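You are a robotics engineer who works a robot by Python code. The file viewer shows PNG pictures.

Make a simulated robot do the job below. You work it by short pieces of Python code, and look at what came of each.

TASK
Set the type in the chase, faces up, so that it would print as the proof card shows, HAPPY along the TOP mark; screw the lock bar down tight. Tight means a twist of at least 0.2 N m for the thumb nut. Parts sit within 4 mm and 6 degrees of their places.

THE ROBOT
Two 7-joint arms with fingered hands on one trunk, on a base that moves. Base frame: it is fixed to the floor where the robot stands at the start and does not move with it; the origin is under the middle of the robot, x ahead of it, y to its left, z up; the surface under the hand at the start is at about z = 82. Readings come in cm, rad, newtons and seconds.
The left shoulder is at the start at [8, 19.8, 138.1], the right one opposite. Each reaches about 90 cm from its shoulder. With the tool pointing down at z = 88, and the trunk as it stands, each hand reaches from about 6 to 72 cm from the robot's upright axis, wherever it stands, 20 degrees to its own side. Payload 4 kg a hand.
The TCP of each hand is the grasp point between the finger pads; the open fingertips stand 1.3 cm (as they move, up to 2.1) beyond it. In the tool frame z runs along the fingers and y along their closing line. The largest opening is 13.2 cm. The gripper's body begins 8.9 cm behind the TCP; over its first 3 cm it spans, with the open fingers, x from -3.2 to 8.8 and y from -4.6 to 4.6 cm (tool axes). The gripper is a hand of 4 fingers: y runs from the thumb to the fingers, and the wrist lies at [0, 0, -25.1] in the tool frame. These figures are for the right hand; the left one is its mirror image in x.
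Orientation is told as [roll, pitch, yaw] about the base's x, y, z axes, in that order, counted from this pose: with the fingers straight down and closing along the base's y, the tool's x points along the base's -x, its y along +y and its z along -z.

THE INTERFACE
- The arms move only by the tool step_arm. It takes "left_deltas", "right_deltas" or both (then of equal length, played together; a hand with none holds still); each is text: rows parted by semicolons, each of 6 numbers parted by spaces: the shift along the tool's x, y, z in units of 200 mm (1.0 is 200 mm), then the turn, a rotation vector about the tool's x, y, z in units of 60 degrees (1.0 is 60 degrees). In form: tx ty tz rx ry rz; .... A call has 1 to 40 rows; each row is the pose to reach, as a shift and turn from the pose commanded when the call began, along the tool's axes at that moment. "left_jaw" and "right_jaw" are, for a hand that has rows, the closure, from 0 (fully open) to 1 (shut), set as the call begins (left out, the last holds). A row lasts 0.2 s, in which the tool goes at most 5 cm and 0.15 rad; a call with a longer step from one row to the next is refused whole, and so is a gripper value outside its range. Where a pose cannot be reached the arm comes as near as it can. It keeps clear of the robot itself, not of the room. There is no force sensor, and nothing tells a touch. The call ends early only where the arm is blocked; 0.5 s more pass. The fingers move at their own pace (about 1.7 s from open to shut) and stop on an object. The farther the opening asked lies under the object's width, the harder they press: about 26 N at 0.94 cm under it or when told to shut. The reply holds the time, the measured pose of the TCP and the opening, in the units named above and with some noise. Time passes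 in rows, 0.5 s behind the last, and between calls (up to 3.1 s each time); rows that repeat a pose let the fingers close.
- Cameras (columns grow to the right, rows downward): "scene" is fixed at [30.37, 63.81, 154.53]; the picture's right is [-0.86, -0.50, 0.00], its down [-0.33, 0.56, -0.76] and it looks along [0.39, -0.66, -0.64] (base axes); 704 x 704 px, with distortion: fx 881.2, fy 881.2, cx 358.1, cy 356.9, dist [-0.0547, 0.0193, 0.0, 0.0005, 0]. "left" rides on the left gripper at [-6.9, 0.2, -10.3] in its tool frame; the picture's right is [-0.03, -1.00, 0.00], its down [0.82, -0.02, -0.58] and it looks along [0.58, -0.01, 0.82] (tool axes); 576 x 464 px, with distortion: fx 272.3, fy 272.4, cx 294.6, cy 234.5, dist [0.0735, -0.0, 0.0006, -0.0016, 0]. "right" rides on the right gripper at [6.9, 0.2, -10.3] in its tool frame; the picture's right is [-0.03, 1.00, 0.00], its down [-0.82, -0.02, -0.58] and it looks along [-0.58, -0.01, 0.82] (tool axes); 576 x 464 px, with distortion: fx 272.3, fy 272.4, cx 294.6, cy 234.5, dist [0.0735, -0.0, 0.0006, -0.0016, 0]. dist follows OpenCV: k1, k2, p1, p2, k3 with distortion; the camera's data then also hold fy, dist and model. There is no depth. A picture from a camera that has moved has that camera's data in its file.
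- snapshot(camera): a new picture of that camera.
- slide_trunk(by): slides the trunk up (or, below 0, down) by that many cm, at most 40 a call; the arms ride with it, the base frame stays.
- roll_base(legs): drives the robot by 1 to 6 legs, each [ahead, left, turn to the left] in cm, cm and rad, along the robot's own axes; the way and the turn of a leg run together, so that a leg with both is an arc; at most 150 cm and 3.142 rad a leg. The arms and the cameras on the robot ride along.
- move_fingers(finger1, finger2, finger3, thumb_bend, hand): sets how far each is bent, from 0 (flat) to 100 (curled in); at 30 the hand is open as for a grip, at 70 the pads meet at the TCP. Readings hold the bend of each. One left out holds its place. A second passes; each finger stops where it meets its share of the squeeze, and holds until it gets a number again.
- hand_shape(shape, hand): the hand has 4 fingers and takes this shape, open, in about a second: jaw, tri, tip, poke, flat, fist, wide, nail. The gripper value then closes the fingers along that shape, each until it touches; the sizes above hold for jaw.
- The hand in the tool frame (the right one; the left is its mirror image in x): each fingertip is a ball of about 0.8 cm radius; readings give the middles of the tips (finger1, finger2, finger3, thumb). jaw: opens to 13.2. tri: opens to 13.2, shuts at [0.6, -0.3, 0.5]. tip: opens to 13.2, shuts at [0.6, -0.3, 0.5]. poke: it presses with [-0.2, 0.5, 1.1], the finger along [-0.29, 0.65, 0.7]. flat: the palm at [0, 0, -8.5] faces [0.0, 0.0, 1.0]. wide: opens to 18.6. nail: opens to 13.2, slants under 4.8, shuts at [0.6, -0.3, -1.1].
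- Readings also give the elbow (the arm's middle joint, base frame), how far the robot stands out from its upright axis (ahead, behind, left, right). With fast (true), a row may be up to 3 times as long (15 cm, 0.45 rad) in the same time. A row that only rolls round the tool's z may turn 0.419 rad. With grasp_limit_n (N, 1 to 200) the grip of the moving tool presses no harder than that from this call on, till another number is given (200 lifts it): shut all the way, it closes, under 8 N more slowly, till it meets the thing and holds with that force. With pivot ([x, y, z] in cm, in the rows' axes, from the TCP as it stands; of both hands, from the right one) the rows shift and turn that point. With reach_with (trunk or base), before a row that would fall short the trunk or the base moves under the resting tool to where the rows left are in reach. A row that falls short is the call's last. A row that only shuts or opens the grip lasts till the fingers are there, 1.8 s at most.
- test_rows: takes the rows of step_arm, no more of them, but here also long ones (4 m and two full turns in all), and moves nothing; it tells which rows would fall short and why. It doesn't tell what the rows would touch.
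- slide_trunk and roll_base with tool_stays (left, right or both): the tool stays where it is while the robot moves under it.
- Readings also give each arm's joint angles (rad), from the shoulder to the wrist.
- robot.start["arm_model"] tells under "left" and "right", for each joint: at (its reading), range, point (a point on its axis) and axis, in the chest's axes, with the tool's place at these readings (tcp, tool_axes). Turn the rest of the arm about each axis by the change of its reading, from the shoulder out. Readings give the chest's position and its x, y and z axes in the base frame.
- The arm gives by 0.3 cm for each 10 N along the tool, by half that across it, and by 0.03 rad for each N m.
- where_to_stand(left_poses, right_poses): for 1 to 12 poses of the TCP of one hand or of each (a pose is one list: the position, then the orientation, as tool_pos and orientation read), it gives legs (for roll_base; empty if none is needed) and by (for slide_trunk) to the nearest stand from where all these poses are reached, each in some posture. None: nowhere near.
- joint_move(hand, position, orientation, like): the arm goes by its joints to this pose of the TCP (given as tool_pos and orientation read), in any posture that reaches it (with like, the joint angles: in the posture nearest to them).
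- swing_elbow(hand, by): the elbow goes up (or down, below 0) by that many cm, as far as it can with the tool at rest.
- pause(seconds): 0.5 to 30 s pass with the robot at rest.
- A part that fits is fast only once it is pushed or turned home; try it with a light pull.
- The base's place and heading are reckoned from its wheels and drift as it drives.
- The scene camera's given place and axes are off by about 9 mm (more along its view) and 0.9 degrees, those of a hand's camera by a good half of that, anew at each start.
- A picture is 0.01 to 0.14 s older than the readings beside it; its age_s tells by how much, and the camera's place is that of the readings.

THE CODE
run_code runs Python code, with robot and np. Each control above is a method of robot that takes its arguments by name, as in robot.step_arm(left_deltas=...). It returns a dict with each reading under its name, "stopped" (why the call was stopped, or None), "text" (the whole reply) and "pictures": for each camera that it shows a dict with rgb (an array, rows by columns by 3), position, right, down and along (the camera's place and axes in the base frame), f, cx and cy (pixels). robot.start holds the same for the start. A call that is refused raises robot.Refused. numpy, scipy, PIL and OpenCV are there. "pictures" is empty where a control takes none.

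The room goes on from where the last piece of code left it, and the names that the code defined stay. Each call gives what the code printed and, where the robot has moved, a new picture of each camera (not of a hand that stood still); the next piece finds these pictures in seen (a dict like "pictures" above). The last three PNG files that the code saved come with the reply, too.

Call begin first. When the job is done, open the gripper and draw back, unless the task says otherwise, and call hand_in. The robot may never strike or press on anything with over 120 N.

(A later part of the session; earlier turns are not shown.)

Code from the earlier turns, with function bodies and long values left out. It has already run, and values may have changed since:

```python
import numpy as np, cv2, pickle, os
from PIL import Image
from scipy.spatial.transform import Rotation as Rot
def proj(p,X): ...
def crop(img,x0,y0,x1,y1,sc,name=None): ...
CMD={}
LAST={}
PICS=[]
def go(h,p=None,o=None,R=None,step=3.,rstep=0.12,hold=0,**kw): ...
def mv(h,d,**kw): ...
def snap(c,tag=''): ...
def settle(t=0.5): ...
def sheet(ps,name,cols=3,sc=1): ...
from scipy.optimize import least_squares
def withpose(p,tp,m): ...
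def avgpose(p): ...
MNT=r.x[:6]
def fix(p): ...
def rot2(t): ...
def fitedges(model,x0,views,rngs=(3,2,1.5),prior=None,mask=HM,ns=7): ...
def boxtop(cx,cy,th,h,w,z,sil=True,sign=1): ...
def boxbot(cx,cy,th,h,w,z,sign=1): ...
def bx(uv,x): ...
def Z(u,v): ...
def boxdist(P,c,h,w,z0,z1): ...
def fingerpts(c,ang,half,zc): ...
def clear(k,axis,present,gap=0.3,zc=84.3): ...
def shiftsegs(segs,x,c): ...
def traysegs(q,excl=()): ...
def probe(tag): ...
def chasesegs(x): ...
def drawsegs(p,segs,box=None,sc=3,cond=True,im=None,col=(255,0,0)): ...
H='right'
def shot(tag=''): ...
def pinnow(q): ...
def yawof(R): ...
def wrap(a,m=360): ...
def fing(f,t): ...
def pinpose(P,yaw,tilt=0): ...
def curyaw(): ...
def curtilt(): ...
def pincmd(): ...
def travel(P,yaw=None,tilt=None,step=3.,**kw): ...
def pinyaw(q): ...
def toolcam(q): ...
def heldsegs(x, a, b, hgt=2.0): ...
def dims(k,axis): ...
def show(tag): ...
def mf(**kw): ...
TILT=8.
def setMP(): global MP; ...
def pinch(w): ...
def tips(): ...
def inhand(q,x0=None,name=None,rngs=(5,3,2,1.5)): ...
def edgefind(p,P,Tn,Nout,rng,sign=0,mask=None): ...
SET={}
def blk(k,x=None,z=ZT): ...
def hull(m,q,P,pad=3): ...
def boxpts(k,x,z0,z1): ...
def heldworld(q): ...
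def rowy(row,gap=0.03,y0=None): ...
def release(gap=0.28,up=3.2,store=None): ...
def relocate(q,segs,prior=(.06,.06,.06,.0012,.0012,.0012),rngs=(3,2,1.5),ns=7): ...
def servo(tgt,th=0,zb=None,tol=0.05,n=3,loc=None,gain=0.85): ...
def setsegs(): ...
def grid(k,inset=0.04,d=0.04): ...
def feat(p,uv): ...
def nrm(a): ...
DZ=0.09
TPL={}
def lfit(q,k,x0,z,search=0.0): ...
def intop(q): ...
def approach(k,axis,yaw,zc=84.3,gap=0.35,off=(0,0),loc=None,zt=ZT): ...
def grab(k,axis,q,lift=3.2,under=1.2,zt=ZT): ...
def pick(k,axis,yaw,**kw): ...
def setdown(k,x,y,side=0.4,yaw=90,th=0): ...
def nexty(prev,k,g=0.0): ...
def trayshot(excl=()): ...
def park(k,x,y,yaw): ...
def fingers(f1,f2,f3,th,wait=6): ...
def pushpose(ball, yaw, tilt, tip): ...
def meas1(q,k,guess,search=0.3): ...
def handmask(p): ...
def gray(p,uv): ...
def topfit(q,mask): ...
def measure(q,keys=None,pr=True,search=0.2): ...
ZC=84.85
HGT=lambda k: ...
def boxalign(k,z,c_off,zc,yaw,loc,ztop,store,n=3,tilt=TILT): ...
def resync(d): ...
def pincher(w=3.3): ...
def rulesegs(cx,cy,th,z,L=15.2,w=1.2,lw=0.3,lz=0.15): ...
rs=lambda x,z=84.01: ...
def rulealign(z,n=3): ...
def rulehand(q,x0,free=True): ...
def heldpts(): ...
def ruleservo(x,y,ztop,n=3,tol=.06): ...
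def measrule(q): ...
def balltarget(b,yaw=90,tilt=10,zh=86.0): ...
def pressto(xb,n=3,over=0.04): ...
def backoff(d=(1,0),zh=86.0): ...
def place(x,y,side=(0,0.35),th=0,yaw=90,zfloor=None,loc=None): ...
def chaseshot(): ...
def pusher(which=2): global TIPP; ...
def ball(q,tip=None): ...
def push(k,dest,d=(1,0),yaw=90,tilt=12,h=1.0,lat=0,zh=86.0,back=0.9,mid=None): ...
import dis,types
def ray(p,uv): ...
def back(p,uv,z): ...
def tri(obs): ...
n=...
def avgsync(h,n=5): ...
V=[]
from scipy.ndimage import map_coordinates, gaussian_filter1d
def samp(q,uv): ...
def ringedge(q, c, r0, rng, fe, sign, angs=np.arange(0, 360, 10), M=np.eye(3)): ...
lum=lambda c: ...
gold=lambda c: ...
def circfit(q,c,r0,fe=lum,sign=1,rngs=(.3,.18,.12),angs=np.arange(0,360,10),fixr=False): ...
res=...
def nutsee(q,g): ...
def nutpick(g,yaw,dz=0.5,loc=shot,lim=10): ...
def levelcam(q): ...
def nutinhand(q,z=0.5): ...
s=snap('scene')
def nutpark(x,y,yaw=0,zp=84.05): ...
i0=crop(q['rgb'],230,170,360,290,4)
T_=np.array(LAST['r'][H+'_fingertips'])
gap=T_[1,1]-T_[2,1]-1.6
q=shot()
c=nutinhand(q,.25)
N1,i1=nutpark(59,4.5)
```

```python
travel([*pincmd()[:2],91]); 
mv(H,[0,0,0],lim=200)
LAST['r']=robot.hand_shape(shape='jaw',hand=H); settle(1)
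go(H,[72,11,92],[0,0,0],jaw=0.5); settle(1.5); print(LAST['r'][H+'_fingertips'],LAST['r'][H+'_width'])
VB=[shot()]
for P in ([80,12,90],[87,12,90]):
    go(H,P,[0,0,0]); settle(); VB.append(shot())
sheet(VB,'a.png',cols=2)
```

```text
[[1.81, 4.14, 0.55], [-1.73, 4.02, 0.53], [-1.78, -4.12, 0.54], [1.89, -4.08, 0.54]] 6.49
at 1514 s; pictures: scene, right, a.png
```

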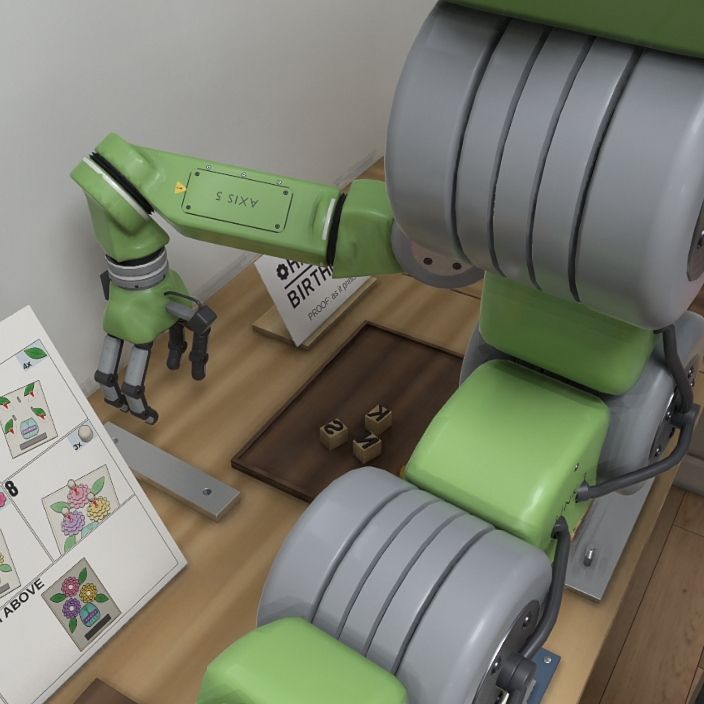

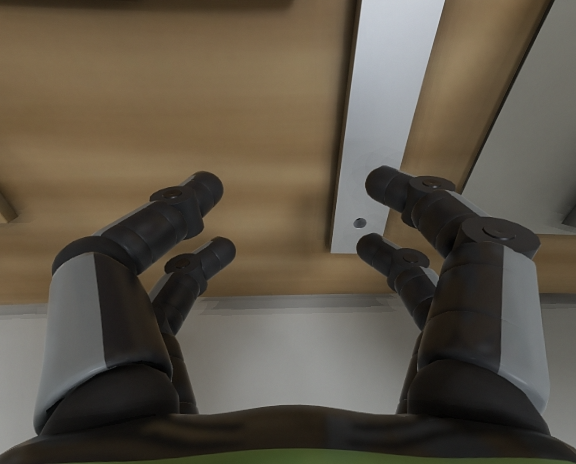

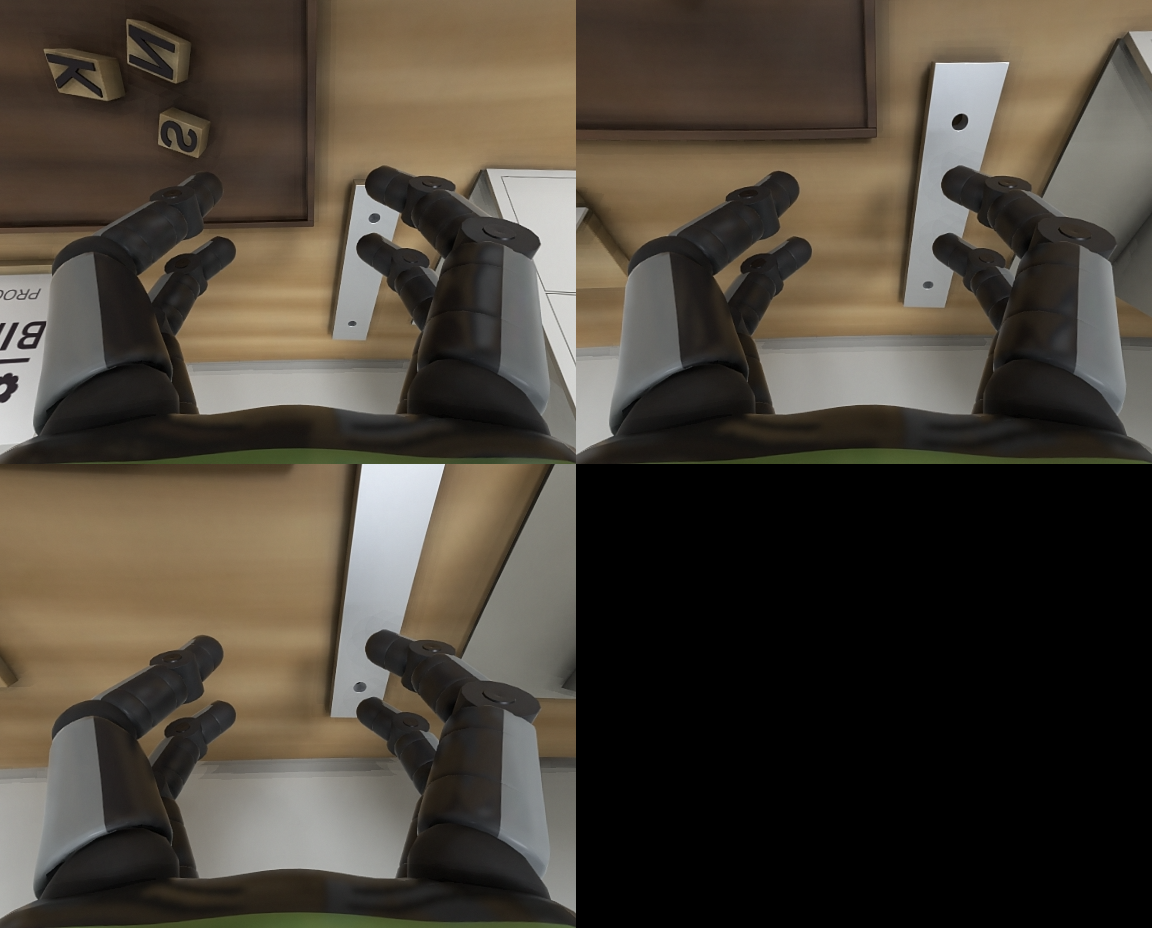

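```python
def barsegs(x):
    cx,cy,th,L,W,zt,zb=x; out=[]
    C=np.array([cx,cy])+np.array([[L/2,W/2],[-L/2,W/2],[-L/2,-W/2],[L/2,-W/2]])@rot2(th).T
    for i in range(4):
        a,b=C[i],C[(i+1)%4]; no=np.r_[(a+b)/2-[cx,cy],0]; no/=np.linalg.norm(no); n=4 if i%2==0 else 1
        for j in range(n):
            a2,b2=a+(b-a)*j/n,a+(b-a)*(j+1)/n
            out.append((np.r_[a2,zt],np.r_[b2,zt],no,0,lambda v:True))
            out.append((np.r_[a2,zb],np.r_[b2,zb],no,0,lambda v,no=no:v@no>.2*np.linalg.norm(v)))
    return out
for v in VB: v['mask']=np.zeros((464,576),np.uint8); v['mask'][cv2.dilate((v['rgb'].astype(int).max(2)<62).astype(np.uint8),np.ones((5,5)))>0]=1; v['mask'][330:,:]=np.maximum(v['mask'][330:,:],0)
views=[VB[1],VB[2],V[2],V[3],V[4]]
xb,res,n=fitedges(barsegs,[84.0,17.2,np.radians(-2.6),20,4,83.1,82.0],views,rngs=(5,3,2,1.5)); print(xb,np.degrees(xb[2]),res,n)
for s_ in (-1,1):
    g=np.r_[xb[:2]+rot2(xb[2])@[s_*7.05,0],xb[5]]; o=[]
    for v in views+[VB[0]]:
        uv=proj(v,g)[0]
        if uv.min()<15 or uv[0]>560 or uv[1]>400: continue
        try: c,r,res=circfit(v,g,.45); print(s_,c,round(r,3),round(res,3),rot2(xb[2]).T@(c[:2]-xb[:2]))
        except Exception as e: print(e)
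s=snap('scene')
def plane(p,a,b): n=np.cross(ray(p,a),ray(p,b)); return n/np.linalg.norm(n),np.array(p['position'])
n1,p1=plane(VB[0],(488,170),(575,390))
for uv in [(186,564),(110,440),(29,306)]:
    d=ray(s,uv); c=np.array(s['position']); print('board edge',c+d*((p1-c)@n1)/(d@n1))
sheet([drawsegs(v,barsegs(xb),(300,0,560,330),2) for v in views[:2]],'a.png',cols=2)
```

```text
Traceback (most recent call last):
  File "code120", line 13, in <module>
    xb,res,n=fitedges(barsegs,[84.0,17.2,np.radians(-2.6),20,4,83.1,82.0],views,rngs=(5,3,2,1.5)); print(xb,np.degrees(xb[2]),res,n)
             ~~~~~~~~^^^^^^^^^^^^^^^^^^^^^^^^^^^^^^^^^^^^^^^^^^^^^^^^^^^^^^^^^^^^^^^^^^^^^^^^^^^^
  File "code21", line 34, in fitedges
    e,n,ok=edgefind(p,P,(b-a)/np.linalg.norm(b-a),no,rng,sign,p.get('mask',mask) if p['cam']!='scene' else None)
           ~~~~~~~~^^^^^^^^^^^^^^^^^^^^^^^^^^^^^^^^^^^^^^^^^^^^^^^^^^^^^^^^^^^^^^^^^^^^^^^^^^^^^^^^^^^^^^^^^^^^^
  File "code34", line 11, in edgefind
    den=g[I,j-1]-2*g[I,j]+g[I,j+1]; d=np.where(den<-1e-6,.5*(g[I,j-1]-g[I,j+1])/np.minimum(den,-1e-6),0)
                          ~^^^^^^^
IndexError: index 2 is out of bounds for axis 1 with size 2
at 1514 s; pictures: none, as the robot has not moved
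```

```python
def allnames(c):
    s=set(c.co_names)
    for k in c.co_consts:
        if isinstance(k,types.CodeType): s|=allnames(k)
    return s
for nm in ['samp','lum','gold','plane','RH','V','obs','levelcam','circfit','ringedge','XB','N1','N2','xb','yc','th','c','r','s','q','g','o','v','d','e','views','before','gap','zoff','poses','ts','X','u','w','i1','i0']:
    us=[n for n,f in list(globals().items()) if isinstance(f,types.FunctionType) and nm in allnames(f.__code__) and f.__globals__ is globals()]
    if us: print(nm,us)
```

```text
samp ['edgefind', 'ringedge', 'nutsee']
lum ['nutsee']
gold ['nutinhand']
RH ['heldpts', 'nutsee', 'nutpick']
levelcam ['rulehand', 'nutinhand']
circfit ['nutsee', 'nutinhand']
ringedge ['circfit']
q ['bx']
at 1514 s; pictures: none, as the robot has not moved
```

```python
def samp(q,uv):
    if 'f32' not in q: q['f32']=q['rgb'].astype(np.float32)
    im=q['f32']; uv=np.asarray(uv); return np.stack([map_coordinates(im[...,c],[uv[...,1],uv[...,0]],order=1,mode='nearest') for c in range(3)],-1)
xb,res,n=fitedges(barsegs,[84.0,17.2,np.radians(-2.6),20,4,83.1,82.0],views,rngs=(5,3,2,1.5)); print(xb,np.degrees(xb[2]),res,n)
for s_ in (-1,1):
    g=np.r_[xb[:2]+rot2(xb[2])@[s_*7.05,0],xb[5]]; o=[]
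    for v in views+[VB[0]]:
        uv=proj(v,g)[0]
        if uv.min()<15 or uv[0]>560 or uv[1]>400: continue
        try: c,r,res=circfit(v,g,.45); print(s_,c,round(r,3),round(res,3),rot2(xb[2]).T@(c[:2]-xb[:2]))
        except Exception as e: print(e)
s=snap('scene')
def plane_(p,a,b): n=np.cross(ray(p,a),ray(p,b)); return n/np.linalg.norm(n),np.array(p['position'])
n1,p1=plane_(VB[0],(488,170),(575,390))
for uv in [(186,564),(110,440),(29,306)]:
    d=ray(s,uv); c=np.array(s['position']); print('board edge',c+d*((p1-c)@n1)/(d@n1))
sheet([drawsegs(v,barsegs(xb),(300,0,560,330),2) for v in views[:2]],'a.png',cols=2)
```

```text
[83.893 17.109 -0.05  19.954  3.943 83.28  82.   ] -2.859878785356841 0.29992356063619857 260
-1 [76.861 17.423 83.28 ] 0.472 0.002 [-7.039 -0.037]
-1 [77.036 17.477 83.28 ] 0.491 0.0 [-6.866  0.025]
-1 [76.858 17.373 83.28 ] 0.473 0.001 [-7.039 -0.087]
1 [90.722 16.76  83.28 ] 0.457 0.016 [ 6.838 -0.008]
1 [90.816 16.8   83.28 ] 0.47 0.001 [6.931 0.037]
1 [90.998 16.663 83.28 ] 0.555 0.025 [ 7.118 -0.091]
1 [90.901 16.758 83.28 ] 0.47 0.001 [ 7.017 -0.   ]
1 [90.956 16.753 83.28 ] 0.477 0.001 [ 7.072 -0.003]
1 [90.705 16.722 83.28 ] 0.449 0.015 [ 6.823 -0.046]
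board edge [72.812 25.695 81.313]
board edge [80.255 25.126 94.83 ]
board edge [ 87.323  24.577 107.69 ]
at 1514 s; pictures: a.png
```

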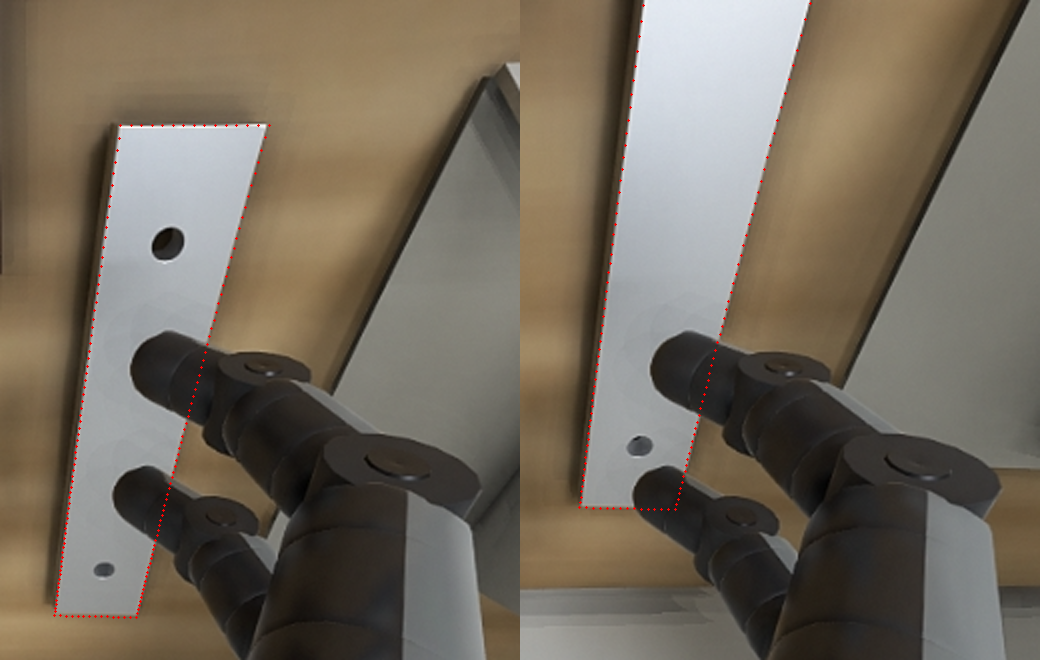

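```python
FLIP=np.diag([-1.,1,-1])   # tool axes at zero orientation
def levelj(q):
    t=dict(q); t['mask']=None; return withpose(t,(np.zeros(3),FLIP),MNT)
HS=7.03
def barhand(q,x0,pr=True):
    # bar pose (x,y,ztop,th) in the upright tool frame, from both holes
    t=levelj(q); x=np.array(x0,float)
    hp=lambda x:np.array([np.r_[x[:2]+rot2(x[3])@[s_*HS,0],x[2]] for s_ in(-1,1)])
    for it in range(2):
        uv=[];R_=[]
        for g in hp(x):
            c,r,res=circfit(t,g,.47,rngs=(.4,.25,.15) if it==0 else (.2,.12)); uv.append(proj(t,c)[0]); R_.append((round(r,3),round(res,3)))
        x=least_squares(lambda x:(proj(t,hp(x))-uv).ravel(),x).x
    if pr: print(' bar in tool',np.round(x[:3],2),round(np.degrees(x[3]),2),R_)
    return x
def bardraw(q,x,sc=2):
    t=levelj(q); return drawsegs(t,barsegs([x[0],x[1],x[3],20,4,x[2],x[2]-1.2]),(170,0,420,380),sc)
thb=xb[2]
go(H,[xb[0],14,90],[0,0,thb],jaw=1-5.0/13.2); go(H,[xb[0],xb[1],88]); go(H,[xb[0],xb[1],85.4],step=1); settle(1)
q=shot(); x=barhand(q,[0,0,83.25-85.4,0]); print(q['tool'][0],LAST['r'][H+'_fingertips'])
Image.fromarray(bardraw(q,x)).save('a.png')
```

```text
bar in tool [ 0.22  0.06 -2.09] -0.08 [(np.float64(0.487), np.float64(0.0)), (np.float64(0.484), np.float64(0.002))]
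[83.744 17.156 85.256] [[1.85, 3.32, 0.48], [-1.77, 3.25, 0.46], [-1.74, -3.3, 0.53], [1.82, -3.35, 0.54]]
at 1518 s; pictures: scene, right, a.png
```

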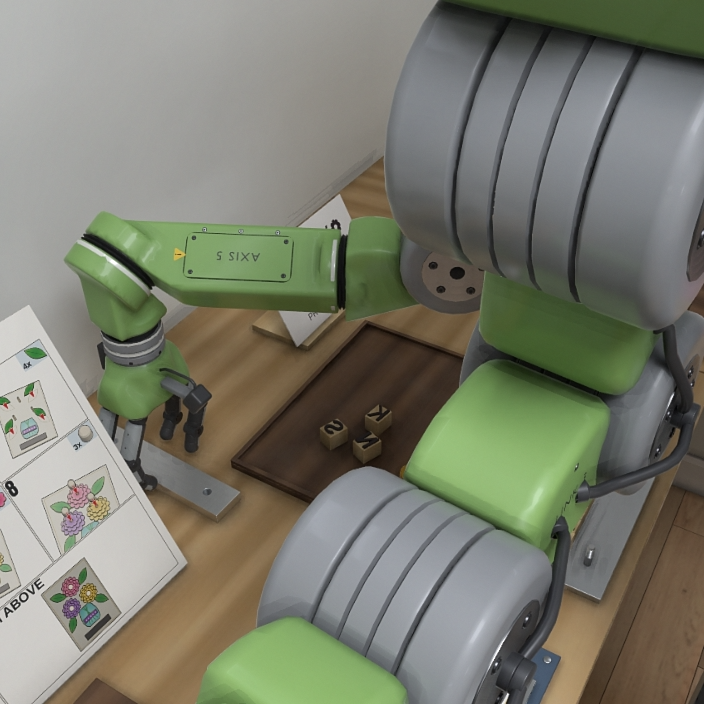

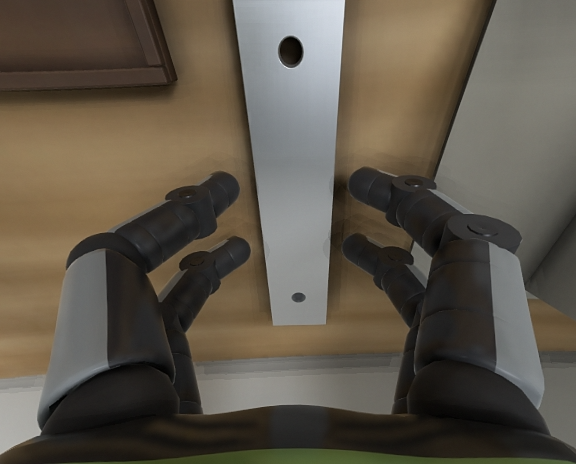

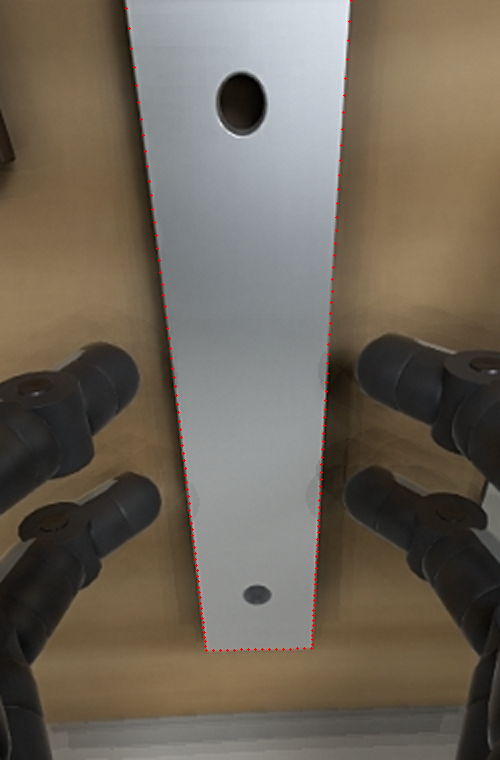

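```python
def tooldelta(d): return CMD[H][1]@FLIP@np.array(d,float)
go(H,CMD[H][0]+tooldelta([x[0],x[1],x[2]+0.5]),step=.5); settle(1)
for it in range(3):
    q=shot(); x=barhand(q,[0,0,-.5 if it==0 else -.2,0]); e=np.array([x[0],x[1],x[2]+0.19])
    if np.abs(e).max()<.06: break
    go(H,CMD[H][0]+tooldelta(e*.9),step=.2); settle(1)
mv(H,[0,0,0],jaw=1-2.9/13.2,lim=200,hold=4); settle(1); print(LAST['r'][H+'_fingertips'],LAST['r'][H+'_width'])
q=shot(); x=barhand(q,x); i1=bardraw(q,x)
mv(H,[0,0,1.5],step=.3); settle(1); print(LAST['r'][H+'_fingertips'],LAST['r'][H+'_width'])
q=shot(); x=barhand(q,x); print(q['tool'][0],CMD[H][0])
sheet([i1,bardraw(q,x)],'a.png',cols=2)
```

```text
bar in tool [-0.02  0.06 -0.5 ] -0.1 [(np.float64(0.488), np.float64(0.0)), (np.float64(0.481), np.float64(0.004))]
 bar in tool [ 0.01 -0.12 -0.3 ] -0.07 [(np.float64(0.487), np.float64(0.001)), (np.float64(0.483), np.float64(0.002))]
 bar in tool [-0.01  0.06 -0.3 ] -0.06 [(np.float64(0.489), np.float64(0.0)), (np.float64(0.482), np.float64(0.002))]
[[1.82, 2.47, 0.37], [-1.96, 2.49, 0.37], [-1.79, -2.34, 0.42], [1.86, -2.49, 0.42]] 3.85
 bar in tool [ 0.02  0.04 -0.15] 0.28 [(np.float64(0.485), np.float64(0.001)), (np.float64(0.483), np.float64(0.002))]
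[[1.82, 2.47, 0.37], [-1.96, 2.49, 0.37], [-1.79, -2.34, 0.42], [1.86, -2.49, 0.42]] 3.85
 bar in tool [ 0.01  0.04 -0.15] 0.23 [(np.float64(0.473), np.float64(0.004)), (np.float64(0.483), np.float64(0.001))]
[83.996 17.145 84.714] [84.095 17.16  84.831]
at 1530 s; pictures: scene, right, a.png
```

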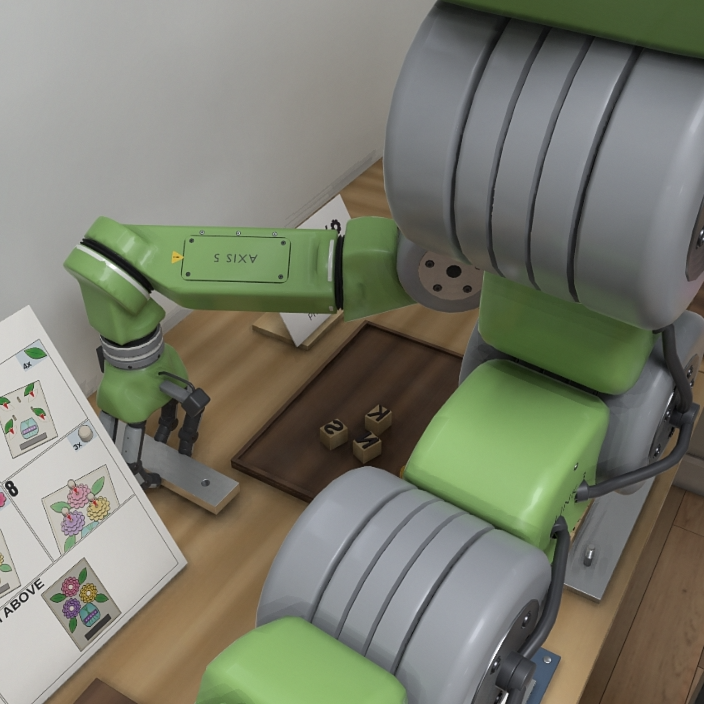

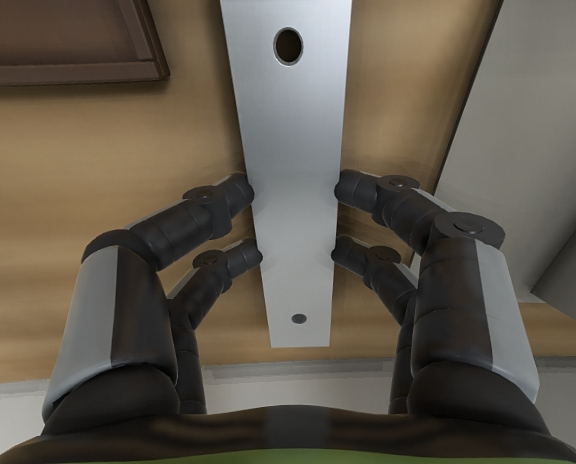

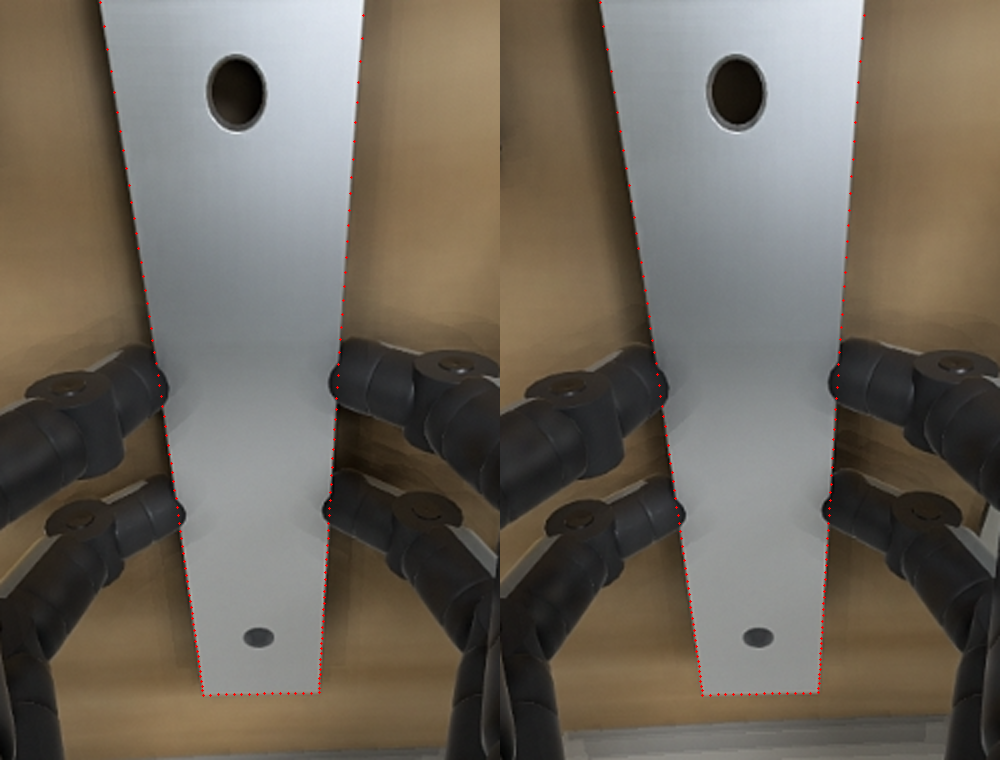

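```python
BX=x.copy()
go(H,[84,15,89],step=1.2); go(H,[80,11,93],step=1.5); go(H,[69,8,93],[0,0,0],step=2); settle(1)
q=shot(); barhand(q,BX)
r=robot.roll_base(legs=[[-18.8,-7.95,0]]); LAST['r']=r; print(r['stopped']); 
r=settle(3); print(r['robot x, y, heading'],r[H+'_tool_pos'],r[H+'_orientation'])
avgsync(H); avgsync('left',1)
q=shot(); barhand(q,BX)
```

```text
bar in tool [ 0.04  0.04 -0.18] 0.21 [(np.float64(0.469), np.float64(0.001)), (np.float64(0.471), np.float64(0.001))]
None
[12.15, 5.82, 0.003] [50.16, 0.59, 92.49] [-0.003, -0.001, 0.0]
 bar in tool [ 0.03  0.04 -0.19] 0.11 [(np.float64(0.491), np.float64(0.013)), (np.float64(0.469), np.float64(0.015))]
at 1544 s; pictures: scene, right, left
```

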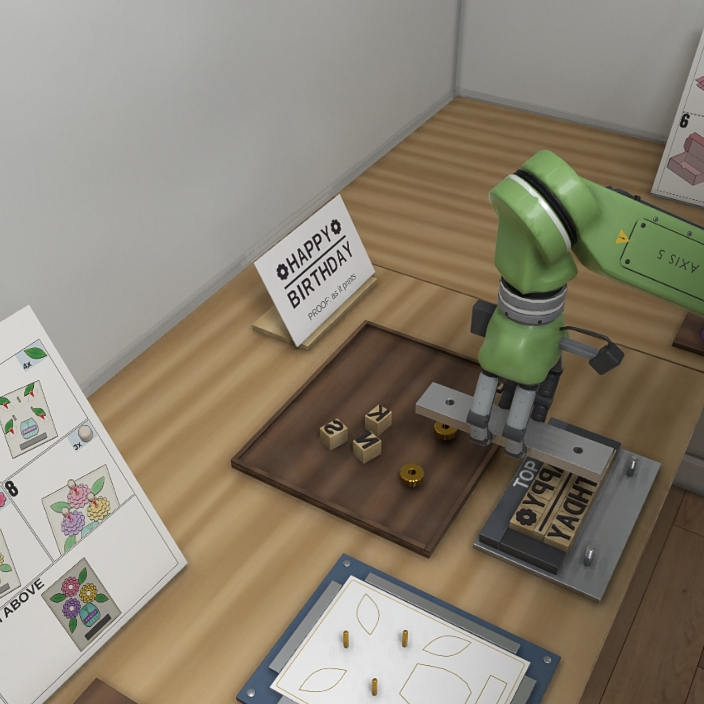

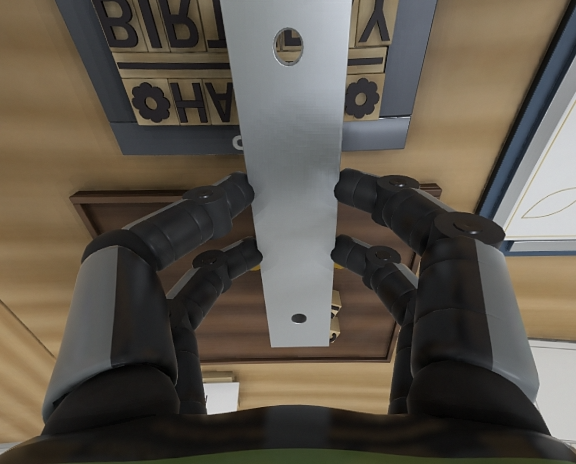

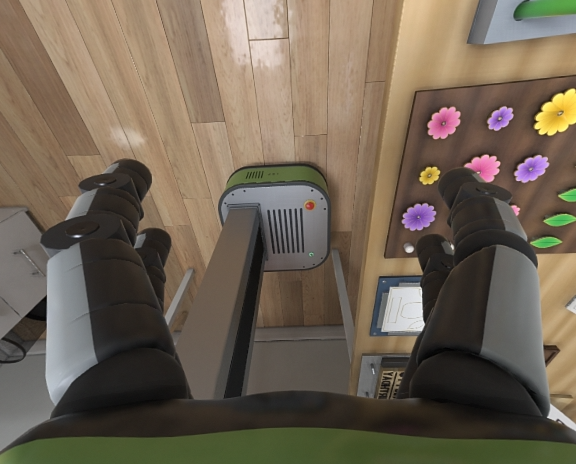

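```python
go(H,[48,-1,92],[0,0,np.pi/2],step=2); go(H,[37.5,-1.4,90],step=1.5); settle(1)
def barmask(q,x):
    m=np.zeros((464,576),np.uint8); t=levelj(q)
    P=[np.r_[x[:2]+rot2(x[3])@[a,b],x[2]] for b,aa in((2.1,np.linspace(-8.2,10.1,12)),(-2.1,np.linspace(10.1,-8.2,12))) for a in aa]
    cv2.fillPoly(m,[np.round(proj(t,P)).astype(np.int32)],1); return m
def bshot():
    q=shot(); q['mask']=np.maximum(q['mask'],cv2.dilate(barmask(q,BX),np.ones((3,3)))); return q
q=bshot()
O=[];X=[]
for k in SET:
    if k in TPL:
        x2,c=lfit(q,k,SET[k],ZC,.5)
        if c>.85: print(k,np.round(x2-SET[k],3),round(c,2)); O.append(x2[:2]); X.append(SET[k][:2])
im=q['rgb'].copy(); im[q['mask']>0]//=2; Image.fromarray(crop(im,0,0,576,464,1.6)).save('a.png')
```

```text
F1 [ 0.205 -0.138  0.006] 0.95
H1 [ 0.199 -0.115  0.   ] 0.96
A1 [ 0.21  -0.108 -0.   ] 0.97
P2 [ 0.252 -0.083  0.001] 0.96
B [ 0.191 -0.129  0.005] 0.96
I [ 0.208 -0.131 -0.003] 0.96
R [ 0.2   -0.12   0.004] 0.93
T [ 0.188 -0.093  0.012] 0.97
at 1551 s; pictures: scene, right, a.png
```

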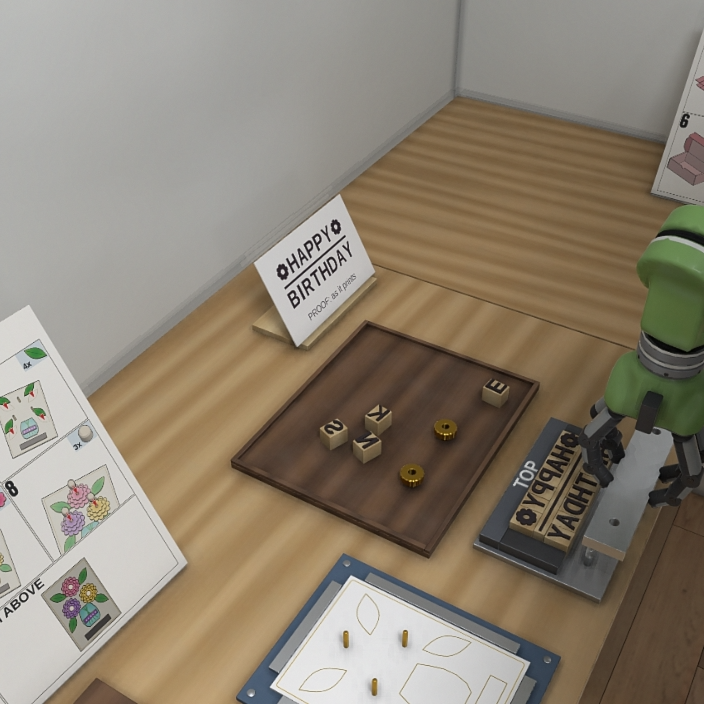

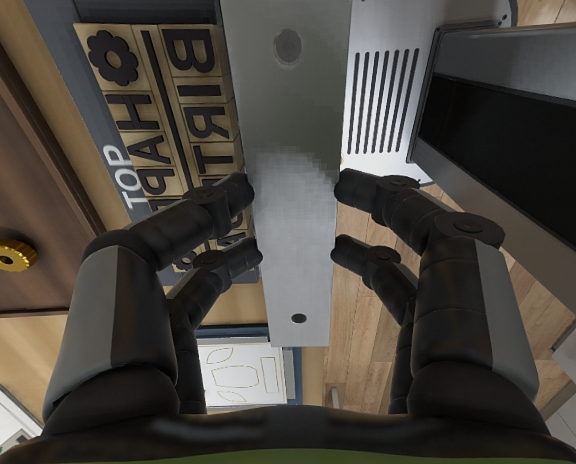

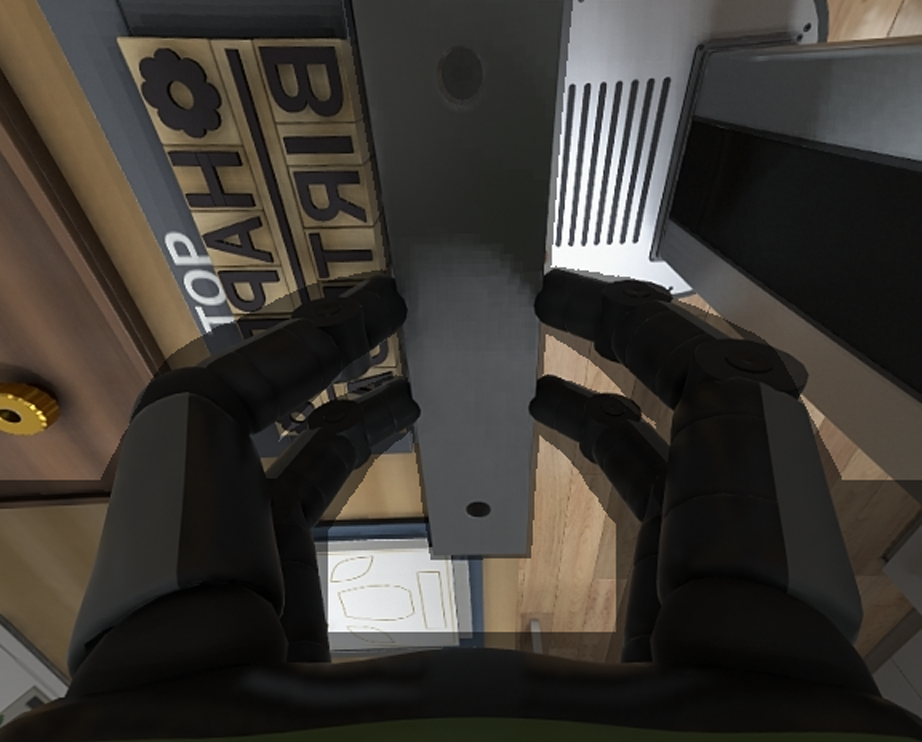

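```python
WT=np.array([-.2,.12,0.])
_avgpose=avgpose
def avgpose(p):
    a=_avgpose(p); return a[0]+WT,a[1]
resync(WT)
REFALL={k:SET[k].copy() for k in SET if k in TPL}
def letterloc(q,pr=False,search=0.2):
    O=[];X=[]
    for k,x in REFALL.items():
        x2,c=lfit(q,k,x,ZC,search)
        if c>.88 and np.abs(x2[:2]-x[:2]).max()<.6: O.append(proj(q,[*x2[:2],ZC+DZ])[0]); X.append([*x[:2],ZC+DZ])
    q['nref']=len(O)
    if len(O)<2: return q
    O=np.array(O);X=np.array(X); p0,R0=q['tool']
    mk=lambda d:(p0+d[:3],Rot.from_rotvec(d[3:]).as_matrix()@R0)
    r=least_squares(lambda d:np.r_[((proj(withpose(q,mk(d),MNT),X)-O)/.35).ravel(),d/[.12,.12,.12,.002,.002,.003]],np.zeros(6),loss='soft_l1')
    q2=withpose(q,mk(r.x),MNT); q2['tool']=mk(r.x)
    if pr: print(' letterloc',len(O),np.round(r.x[:3],2),np.round(np.degrees(r.x[3:]),2),round(np.median(np.abs(r.fun[:-6]))*.35,2))
    return q2
q=letterloc(bshot(),True)
STUD=np.array([[38.71,-8.41],[38.70,5.70]])
go(H,[43.6,-6,90],step=1.5); settle(1)
q2=bshot()
ims=[]
for s_ in STUD:
    uv=proj(q2,[[*s_,85.15],[*s_,82.75]]); u,v=uv.mean(0).astype(int); print(uv)
    im=crop(q2['rgb'],u-35,v-35,u+35,v+35,8).copy()
    for w in uv: cv2.circle(im,tuple(((w+.5-[u-35,v-35])*8).astype(int)),3,(255,0,0),-1)
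    ims.append(im)
sheet(ims,'a.png',cols=2)
```

```text
letterloc 8 [ 0.03  0.01 -0.08] [-0.02  0.    0.03] 0.12
[[375.523 142.151]
 [366.476 130.877]]
[[353.274 306.605]
 [348.577 286.324]]
at 1553 s; pictures: scene, right, a.png
```

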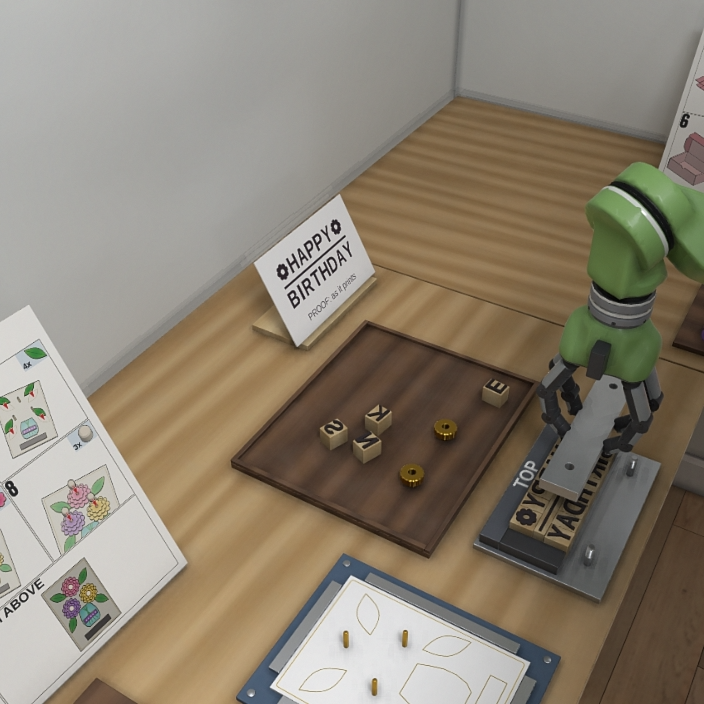

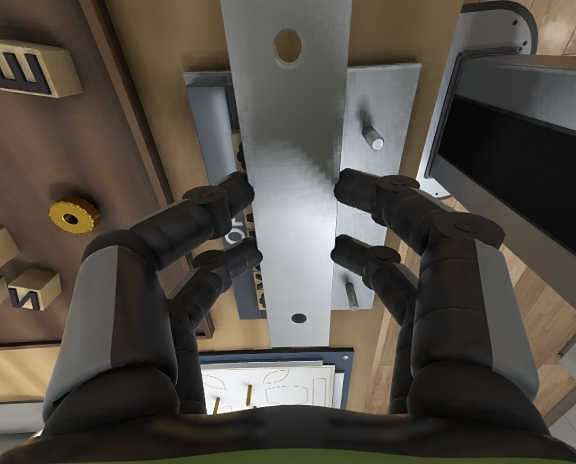

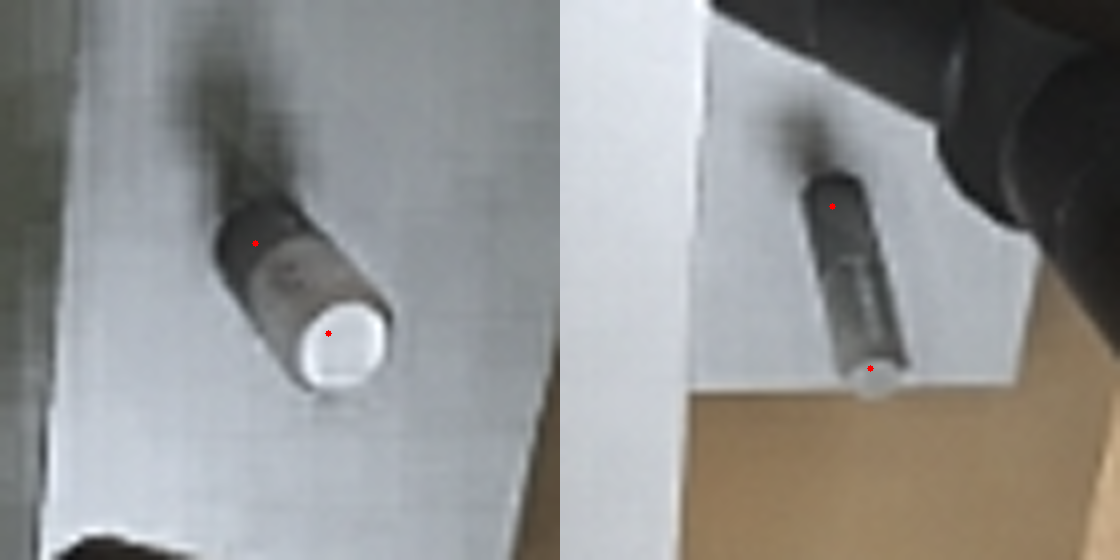

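```python
def offl(p):
    global WT
    w=WT; WT=np.zeros(3); q=fix(p); WT=w; q['mask']=handmask(p); return letterloc(q)
idx=[i for i,p in enumerate(PICS) if p['cam']=='right']
cand=[]
for i in idx[-135:]:
    p=PICS[i]; pos=p['meas'][0]
    if pos[0]<47 and pos[2]<93 and i<V[0]['id']: cand.append(i)
print(len(cand))
sel=[]; seenp=[]
for i in cand[::-1]:
    p=PICS[i]; cp=np.array(p['position'])
    if any(np.linalg.norm(cp-c)<1.6 for c in seenp): continue
    seenp.append(cp); q=offl(p)
    if q['nref']>=6: sel.append(q)
print(len(sel))
ims=[];SV=[]
for j,s_ in enumerate(STUD):
    for q in sel:
        uv=proj(q,[[*s_,85.45],[*s_,82.75]]); u,v=uv[0].round().astype(int)
        if not(25<u<550 and 25<v<400) or q['mask'][v,u]: continue
        im=crop(q['rgb'],u-20,v-20,u+20,v+20,5).copy(); cv2.circle(im,tuple(((uv[0]+.5-[u-20,v-20])*5).astype(int)),2,(255,0,0),-1)
        cv2.putText(im,str(len(ims)),(3,16),0,.6,(255,255,0),2); ims.append(im); SV.append((j,q,u,v))
sheet(ims[:30],'a.png',cols=6)
```

```text
68
19
at 1553 s; pictures: a.png
```

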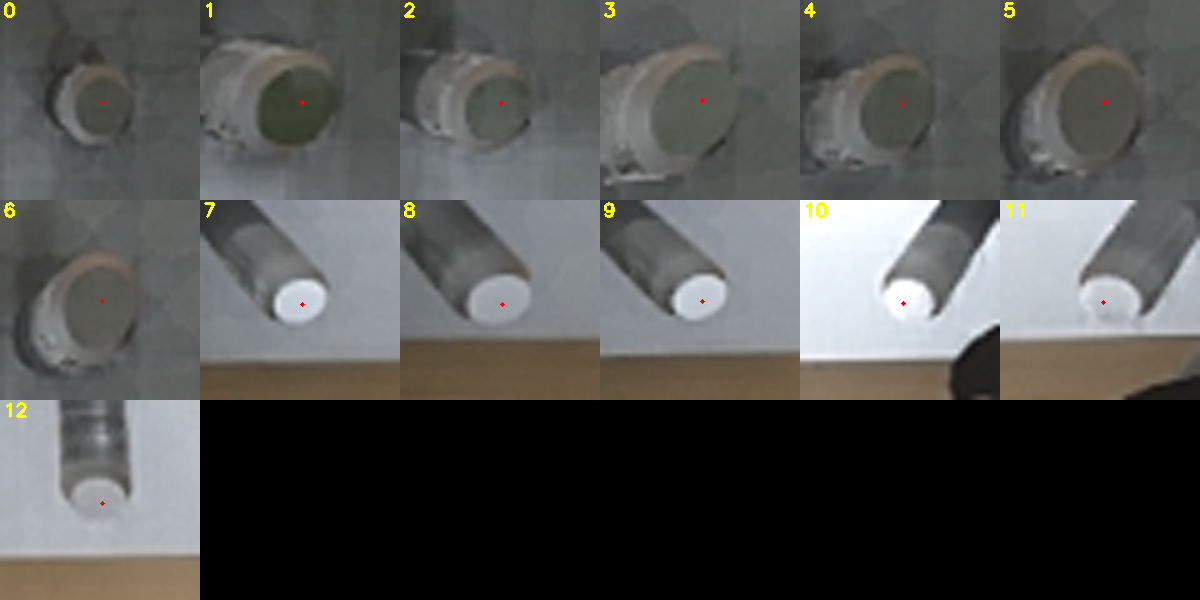

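```python
cs=[(102,106),(96,106),(98,110),(92,107),(96,108),(99,106),(99,107),(100,101),(99,99),(99,96),(109,100),(110,96),(98,98)]
ob=[[],[]]
for (j,q,u,v),c in zip(SV,cs): ob[j].append((q,np.array(c)/5-.5+[u-20,v-20]))
T0=tri(ob[0]); print(T0,[np.round(proj(q,T0)[0]-uv,1) for q,uv in ob[0]])
for q,uv in ob[1]: print(back(q,uv,T0[2]))
T1=np.mean([back(q,uv,T0[2]) for q,uv in ob[1]],0)
q,uv=ob[1][2]; print('px/cm',np.linalg.norm(proj(q,T1+[0,.1,0])-proj(q,T1))*10,'shaft',70/5,'top',57/5)
print(T0,T1,np.linalg.norm(T1-T0))
print('now',back(q2,np.array([343,346])/8-.5+[371-35,136-35],T0[2]),back(q2,np.array([874-560,378])/8-.5+[350-35,296-35],T0[2]))
Image.fromarray(np.hstack([crop(q2['rgb'],258,17,318,77,9),crop(q2['rgb'],269,288,329,348,9)])).save('a.png')
```

```text
[38.739 -8.38  85.407] [array([-0.4, -0. ]), array([-0.1, -0. ]), array([-0.3, -0.6]), array([ 0.5, -0.2]), array([0., 0.]), array([0. , 0.5]), array([-0.2, -0.1]), array([-0.1,  0. ]), array([-0.3,  0.2]), array([0. , 0.3])]
[38.723  5.648 85.407]
[38.743  5.643 85.407]
[38.745  5.661 85.407]
px/cm 14.207598000302879 shaft 14.0 top 11.4
[38.739 -8.38  85.407] [38.737  5.651 85.407] 14.031246017404895
now [38.61  -8.393 85.407] [38.72   5.541 85.407]
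at 1553 s; pictures: a.png
```

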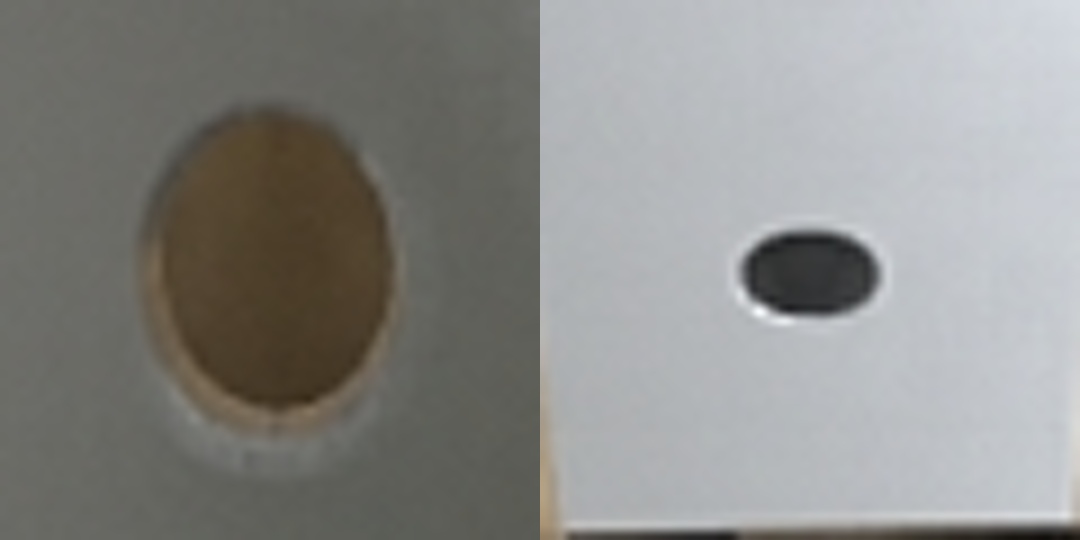

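```python
STUD=np.array([[38.74,-8.38],[38.74,5.65]]); ZS=85.41
q,uv=ob[1][2]; print('px/cm in x',np.linalg.norm(proj(q,T1+[.1,0,0])-proj(q,T1))*10)
def studsegs(x,zs=(83.9,85.2),cam=None):
    c=np.array(x[:2]); r=x[2]; d=c-cam[:2]; d/=np.linalg.norm(d); n=np.array([-d[1],d[0]])
    return [(np.r_[c+s_*r*n,zs[0]],np.r_[c+s_*r*n,zs[1]],np.r_[s_*n,0],0,lambda v:True) for s_ in(1,-1)]
ims=[]
for P in ([42.8,-4.8,87.6],[42.8,-5.6,87.6]):
    go(H,P,step=1); settle(1.5); q=bshot(); q['mask']=None
    c0,r0,res=circfit(q,[*STUD[0],ZS],.32,lum,-1,rngs=(.25,.15,.1)); 
    x,res2,n=fitedges(lambda x:studsegs([x[0],STUD[1][1],x[1]],(82.95,85.1),q['position']),[38.74,.39],[q],rngs=(4,3,2),mask=None,ns=15)
    bx_=barhand(q,BX); W_=lambda a:q['tool'][0]+q['tool'][1]@FLIP@a
    h0,h1=[W_(np.r_[bx_[:2]+rot2(bx_[3])@[s_*HS,0],bx_[2]]) for s_ in(-1,1)]
    print('near stud',c0,r0,res,'far',x,res2,n,'stud dx',x[0]-c0[0],'holes dx',h1[0]-h0[0],'dz',h1[2]-h0[2])
    u,v=proj(q,c0)[0].astype(int); ims.append(crop(q['rgb'],u-35,v-35,u+35,v+35,6))
    u,v=proj(q,[*STUD[1],84.2])[0].astype(int); ims.append(drawsegs(q,studsegs([x[0],STUD[1][1],x[1]],(82.95,85.1),q['position']),(u-35,v-35,u+35,v+35),6))
sheet(ims,'a.png',cols=2)
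```

```text
px/cm in x 18.274246740278063
 bar in tool [-0.    0.04 -0.16] 0.14 [(np.float64(0.427), np.float64(0.002)), (np.float64(0.471), np.float64(0.005))]
near stud [38.753 -8.284 85.41 ] 0.3944330860577081 0.015582534998019926 far [38.639  0.379] 0.17507795226137887 30 stud dx -0.11437311614304946 holes dx 0.015913850014534603 dz -0.00910018903076093
 bar in tool [-0.01  0.03 -0.21] 0.11 [(np.float64(0.428), np.float64(0.003)), (np.float64(0.474), np.float64(0.002))]
near stud [38.763 -8.441 85.41 ] 0.4524596914903044 0.010139786778271386 far [38.615  0.378] 0.18332737243731956 30 stud dx -0.14824013018112936 holes dx 0.02617243779591405 dz -0.011242453969742883
at 1558 s; pictures: scene, right, a.png
```

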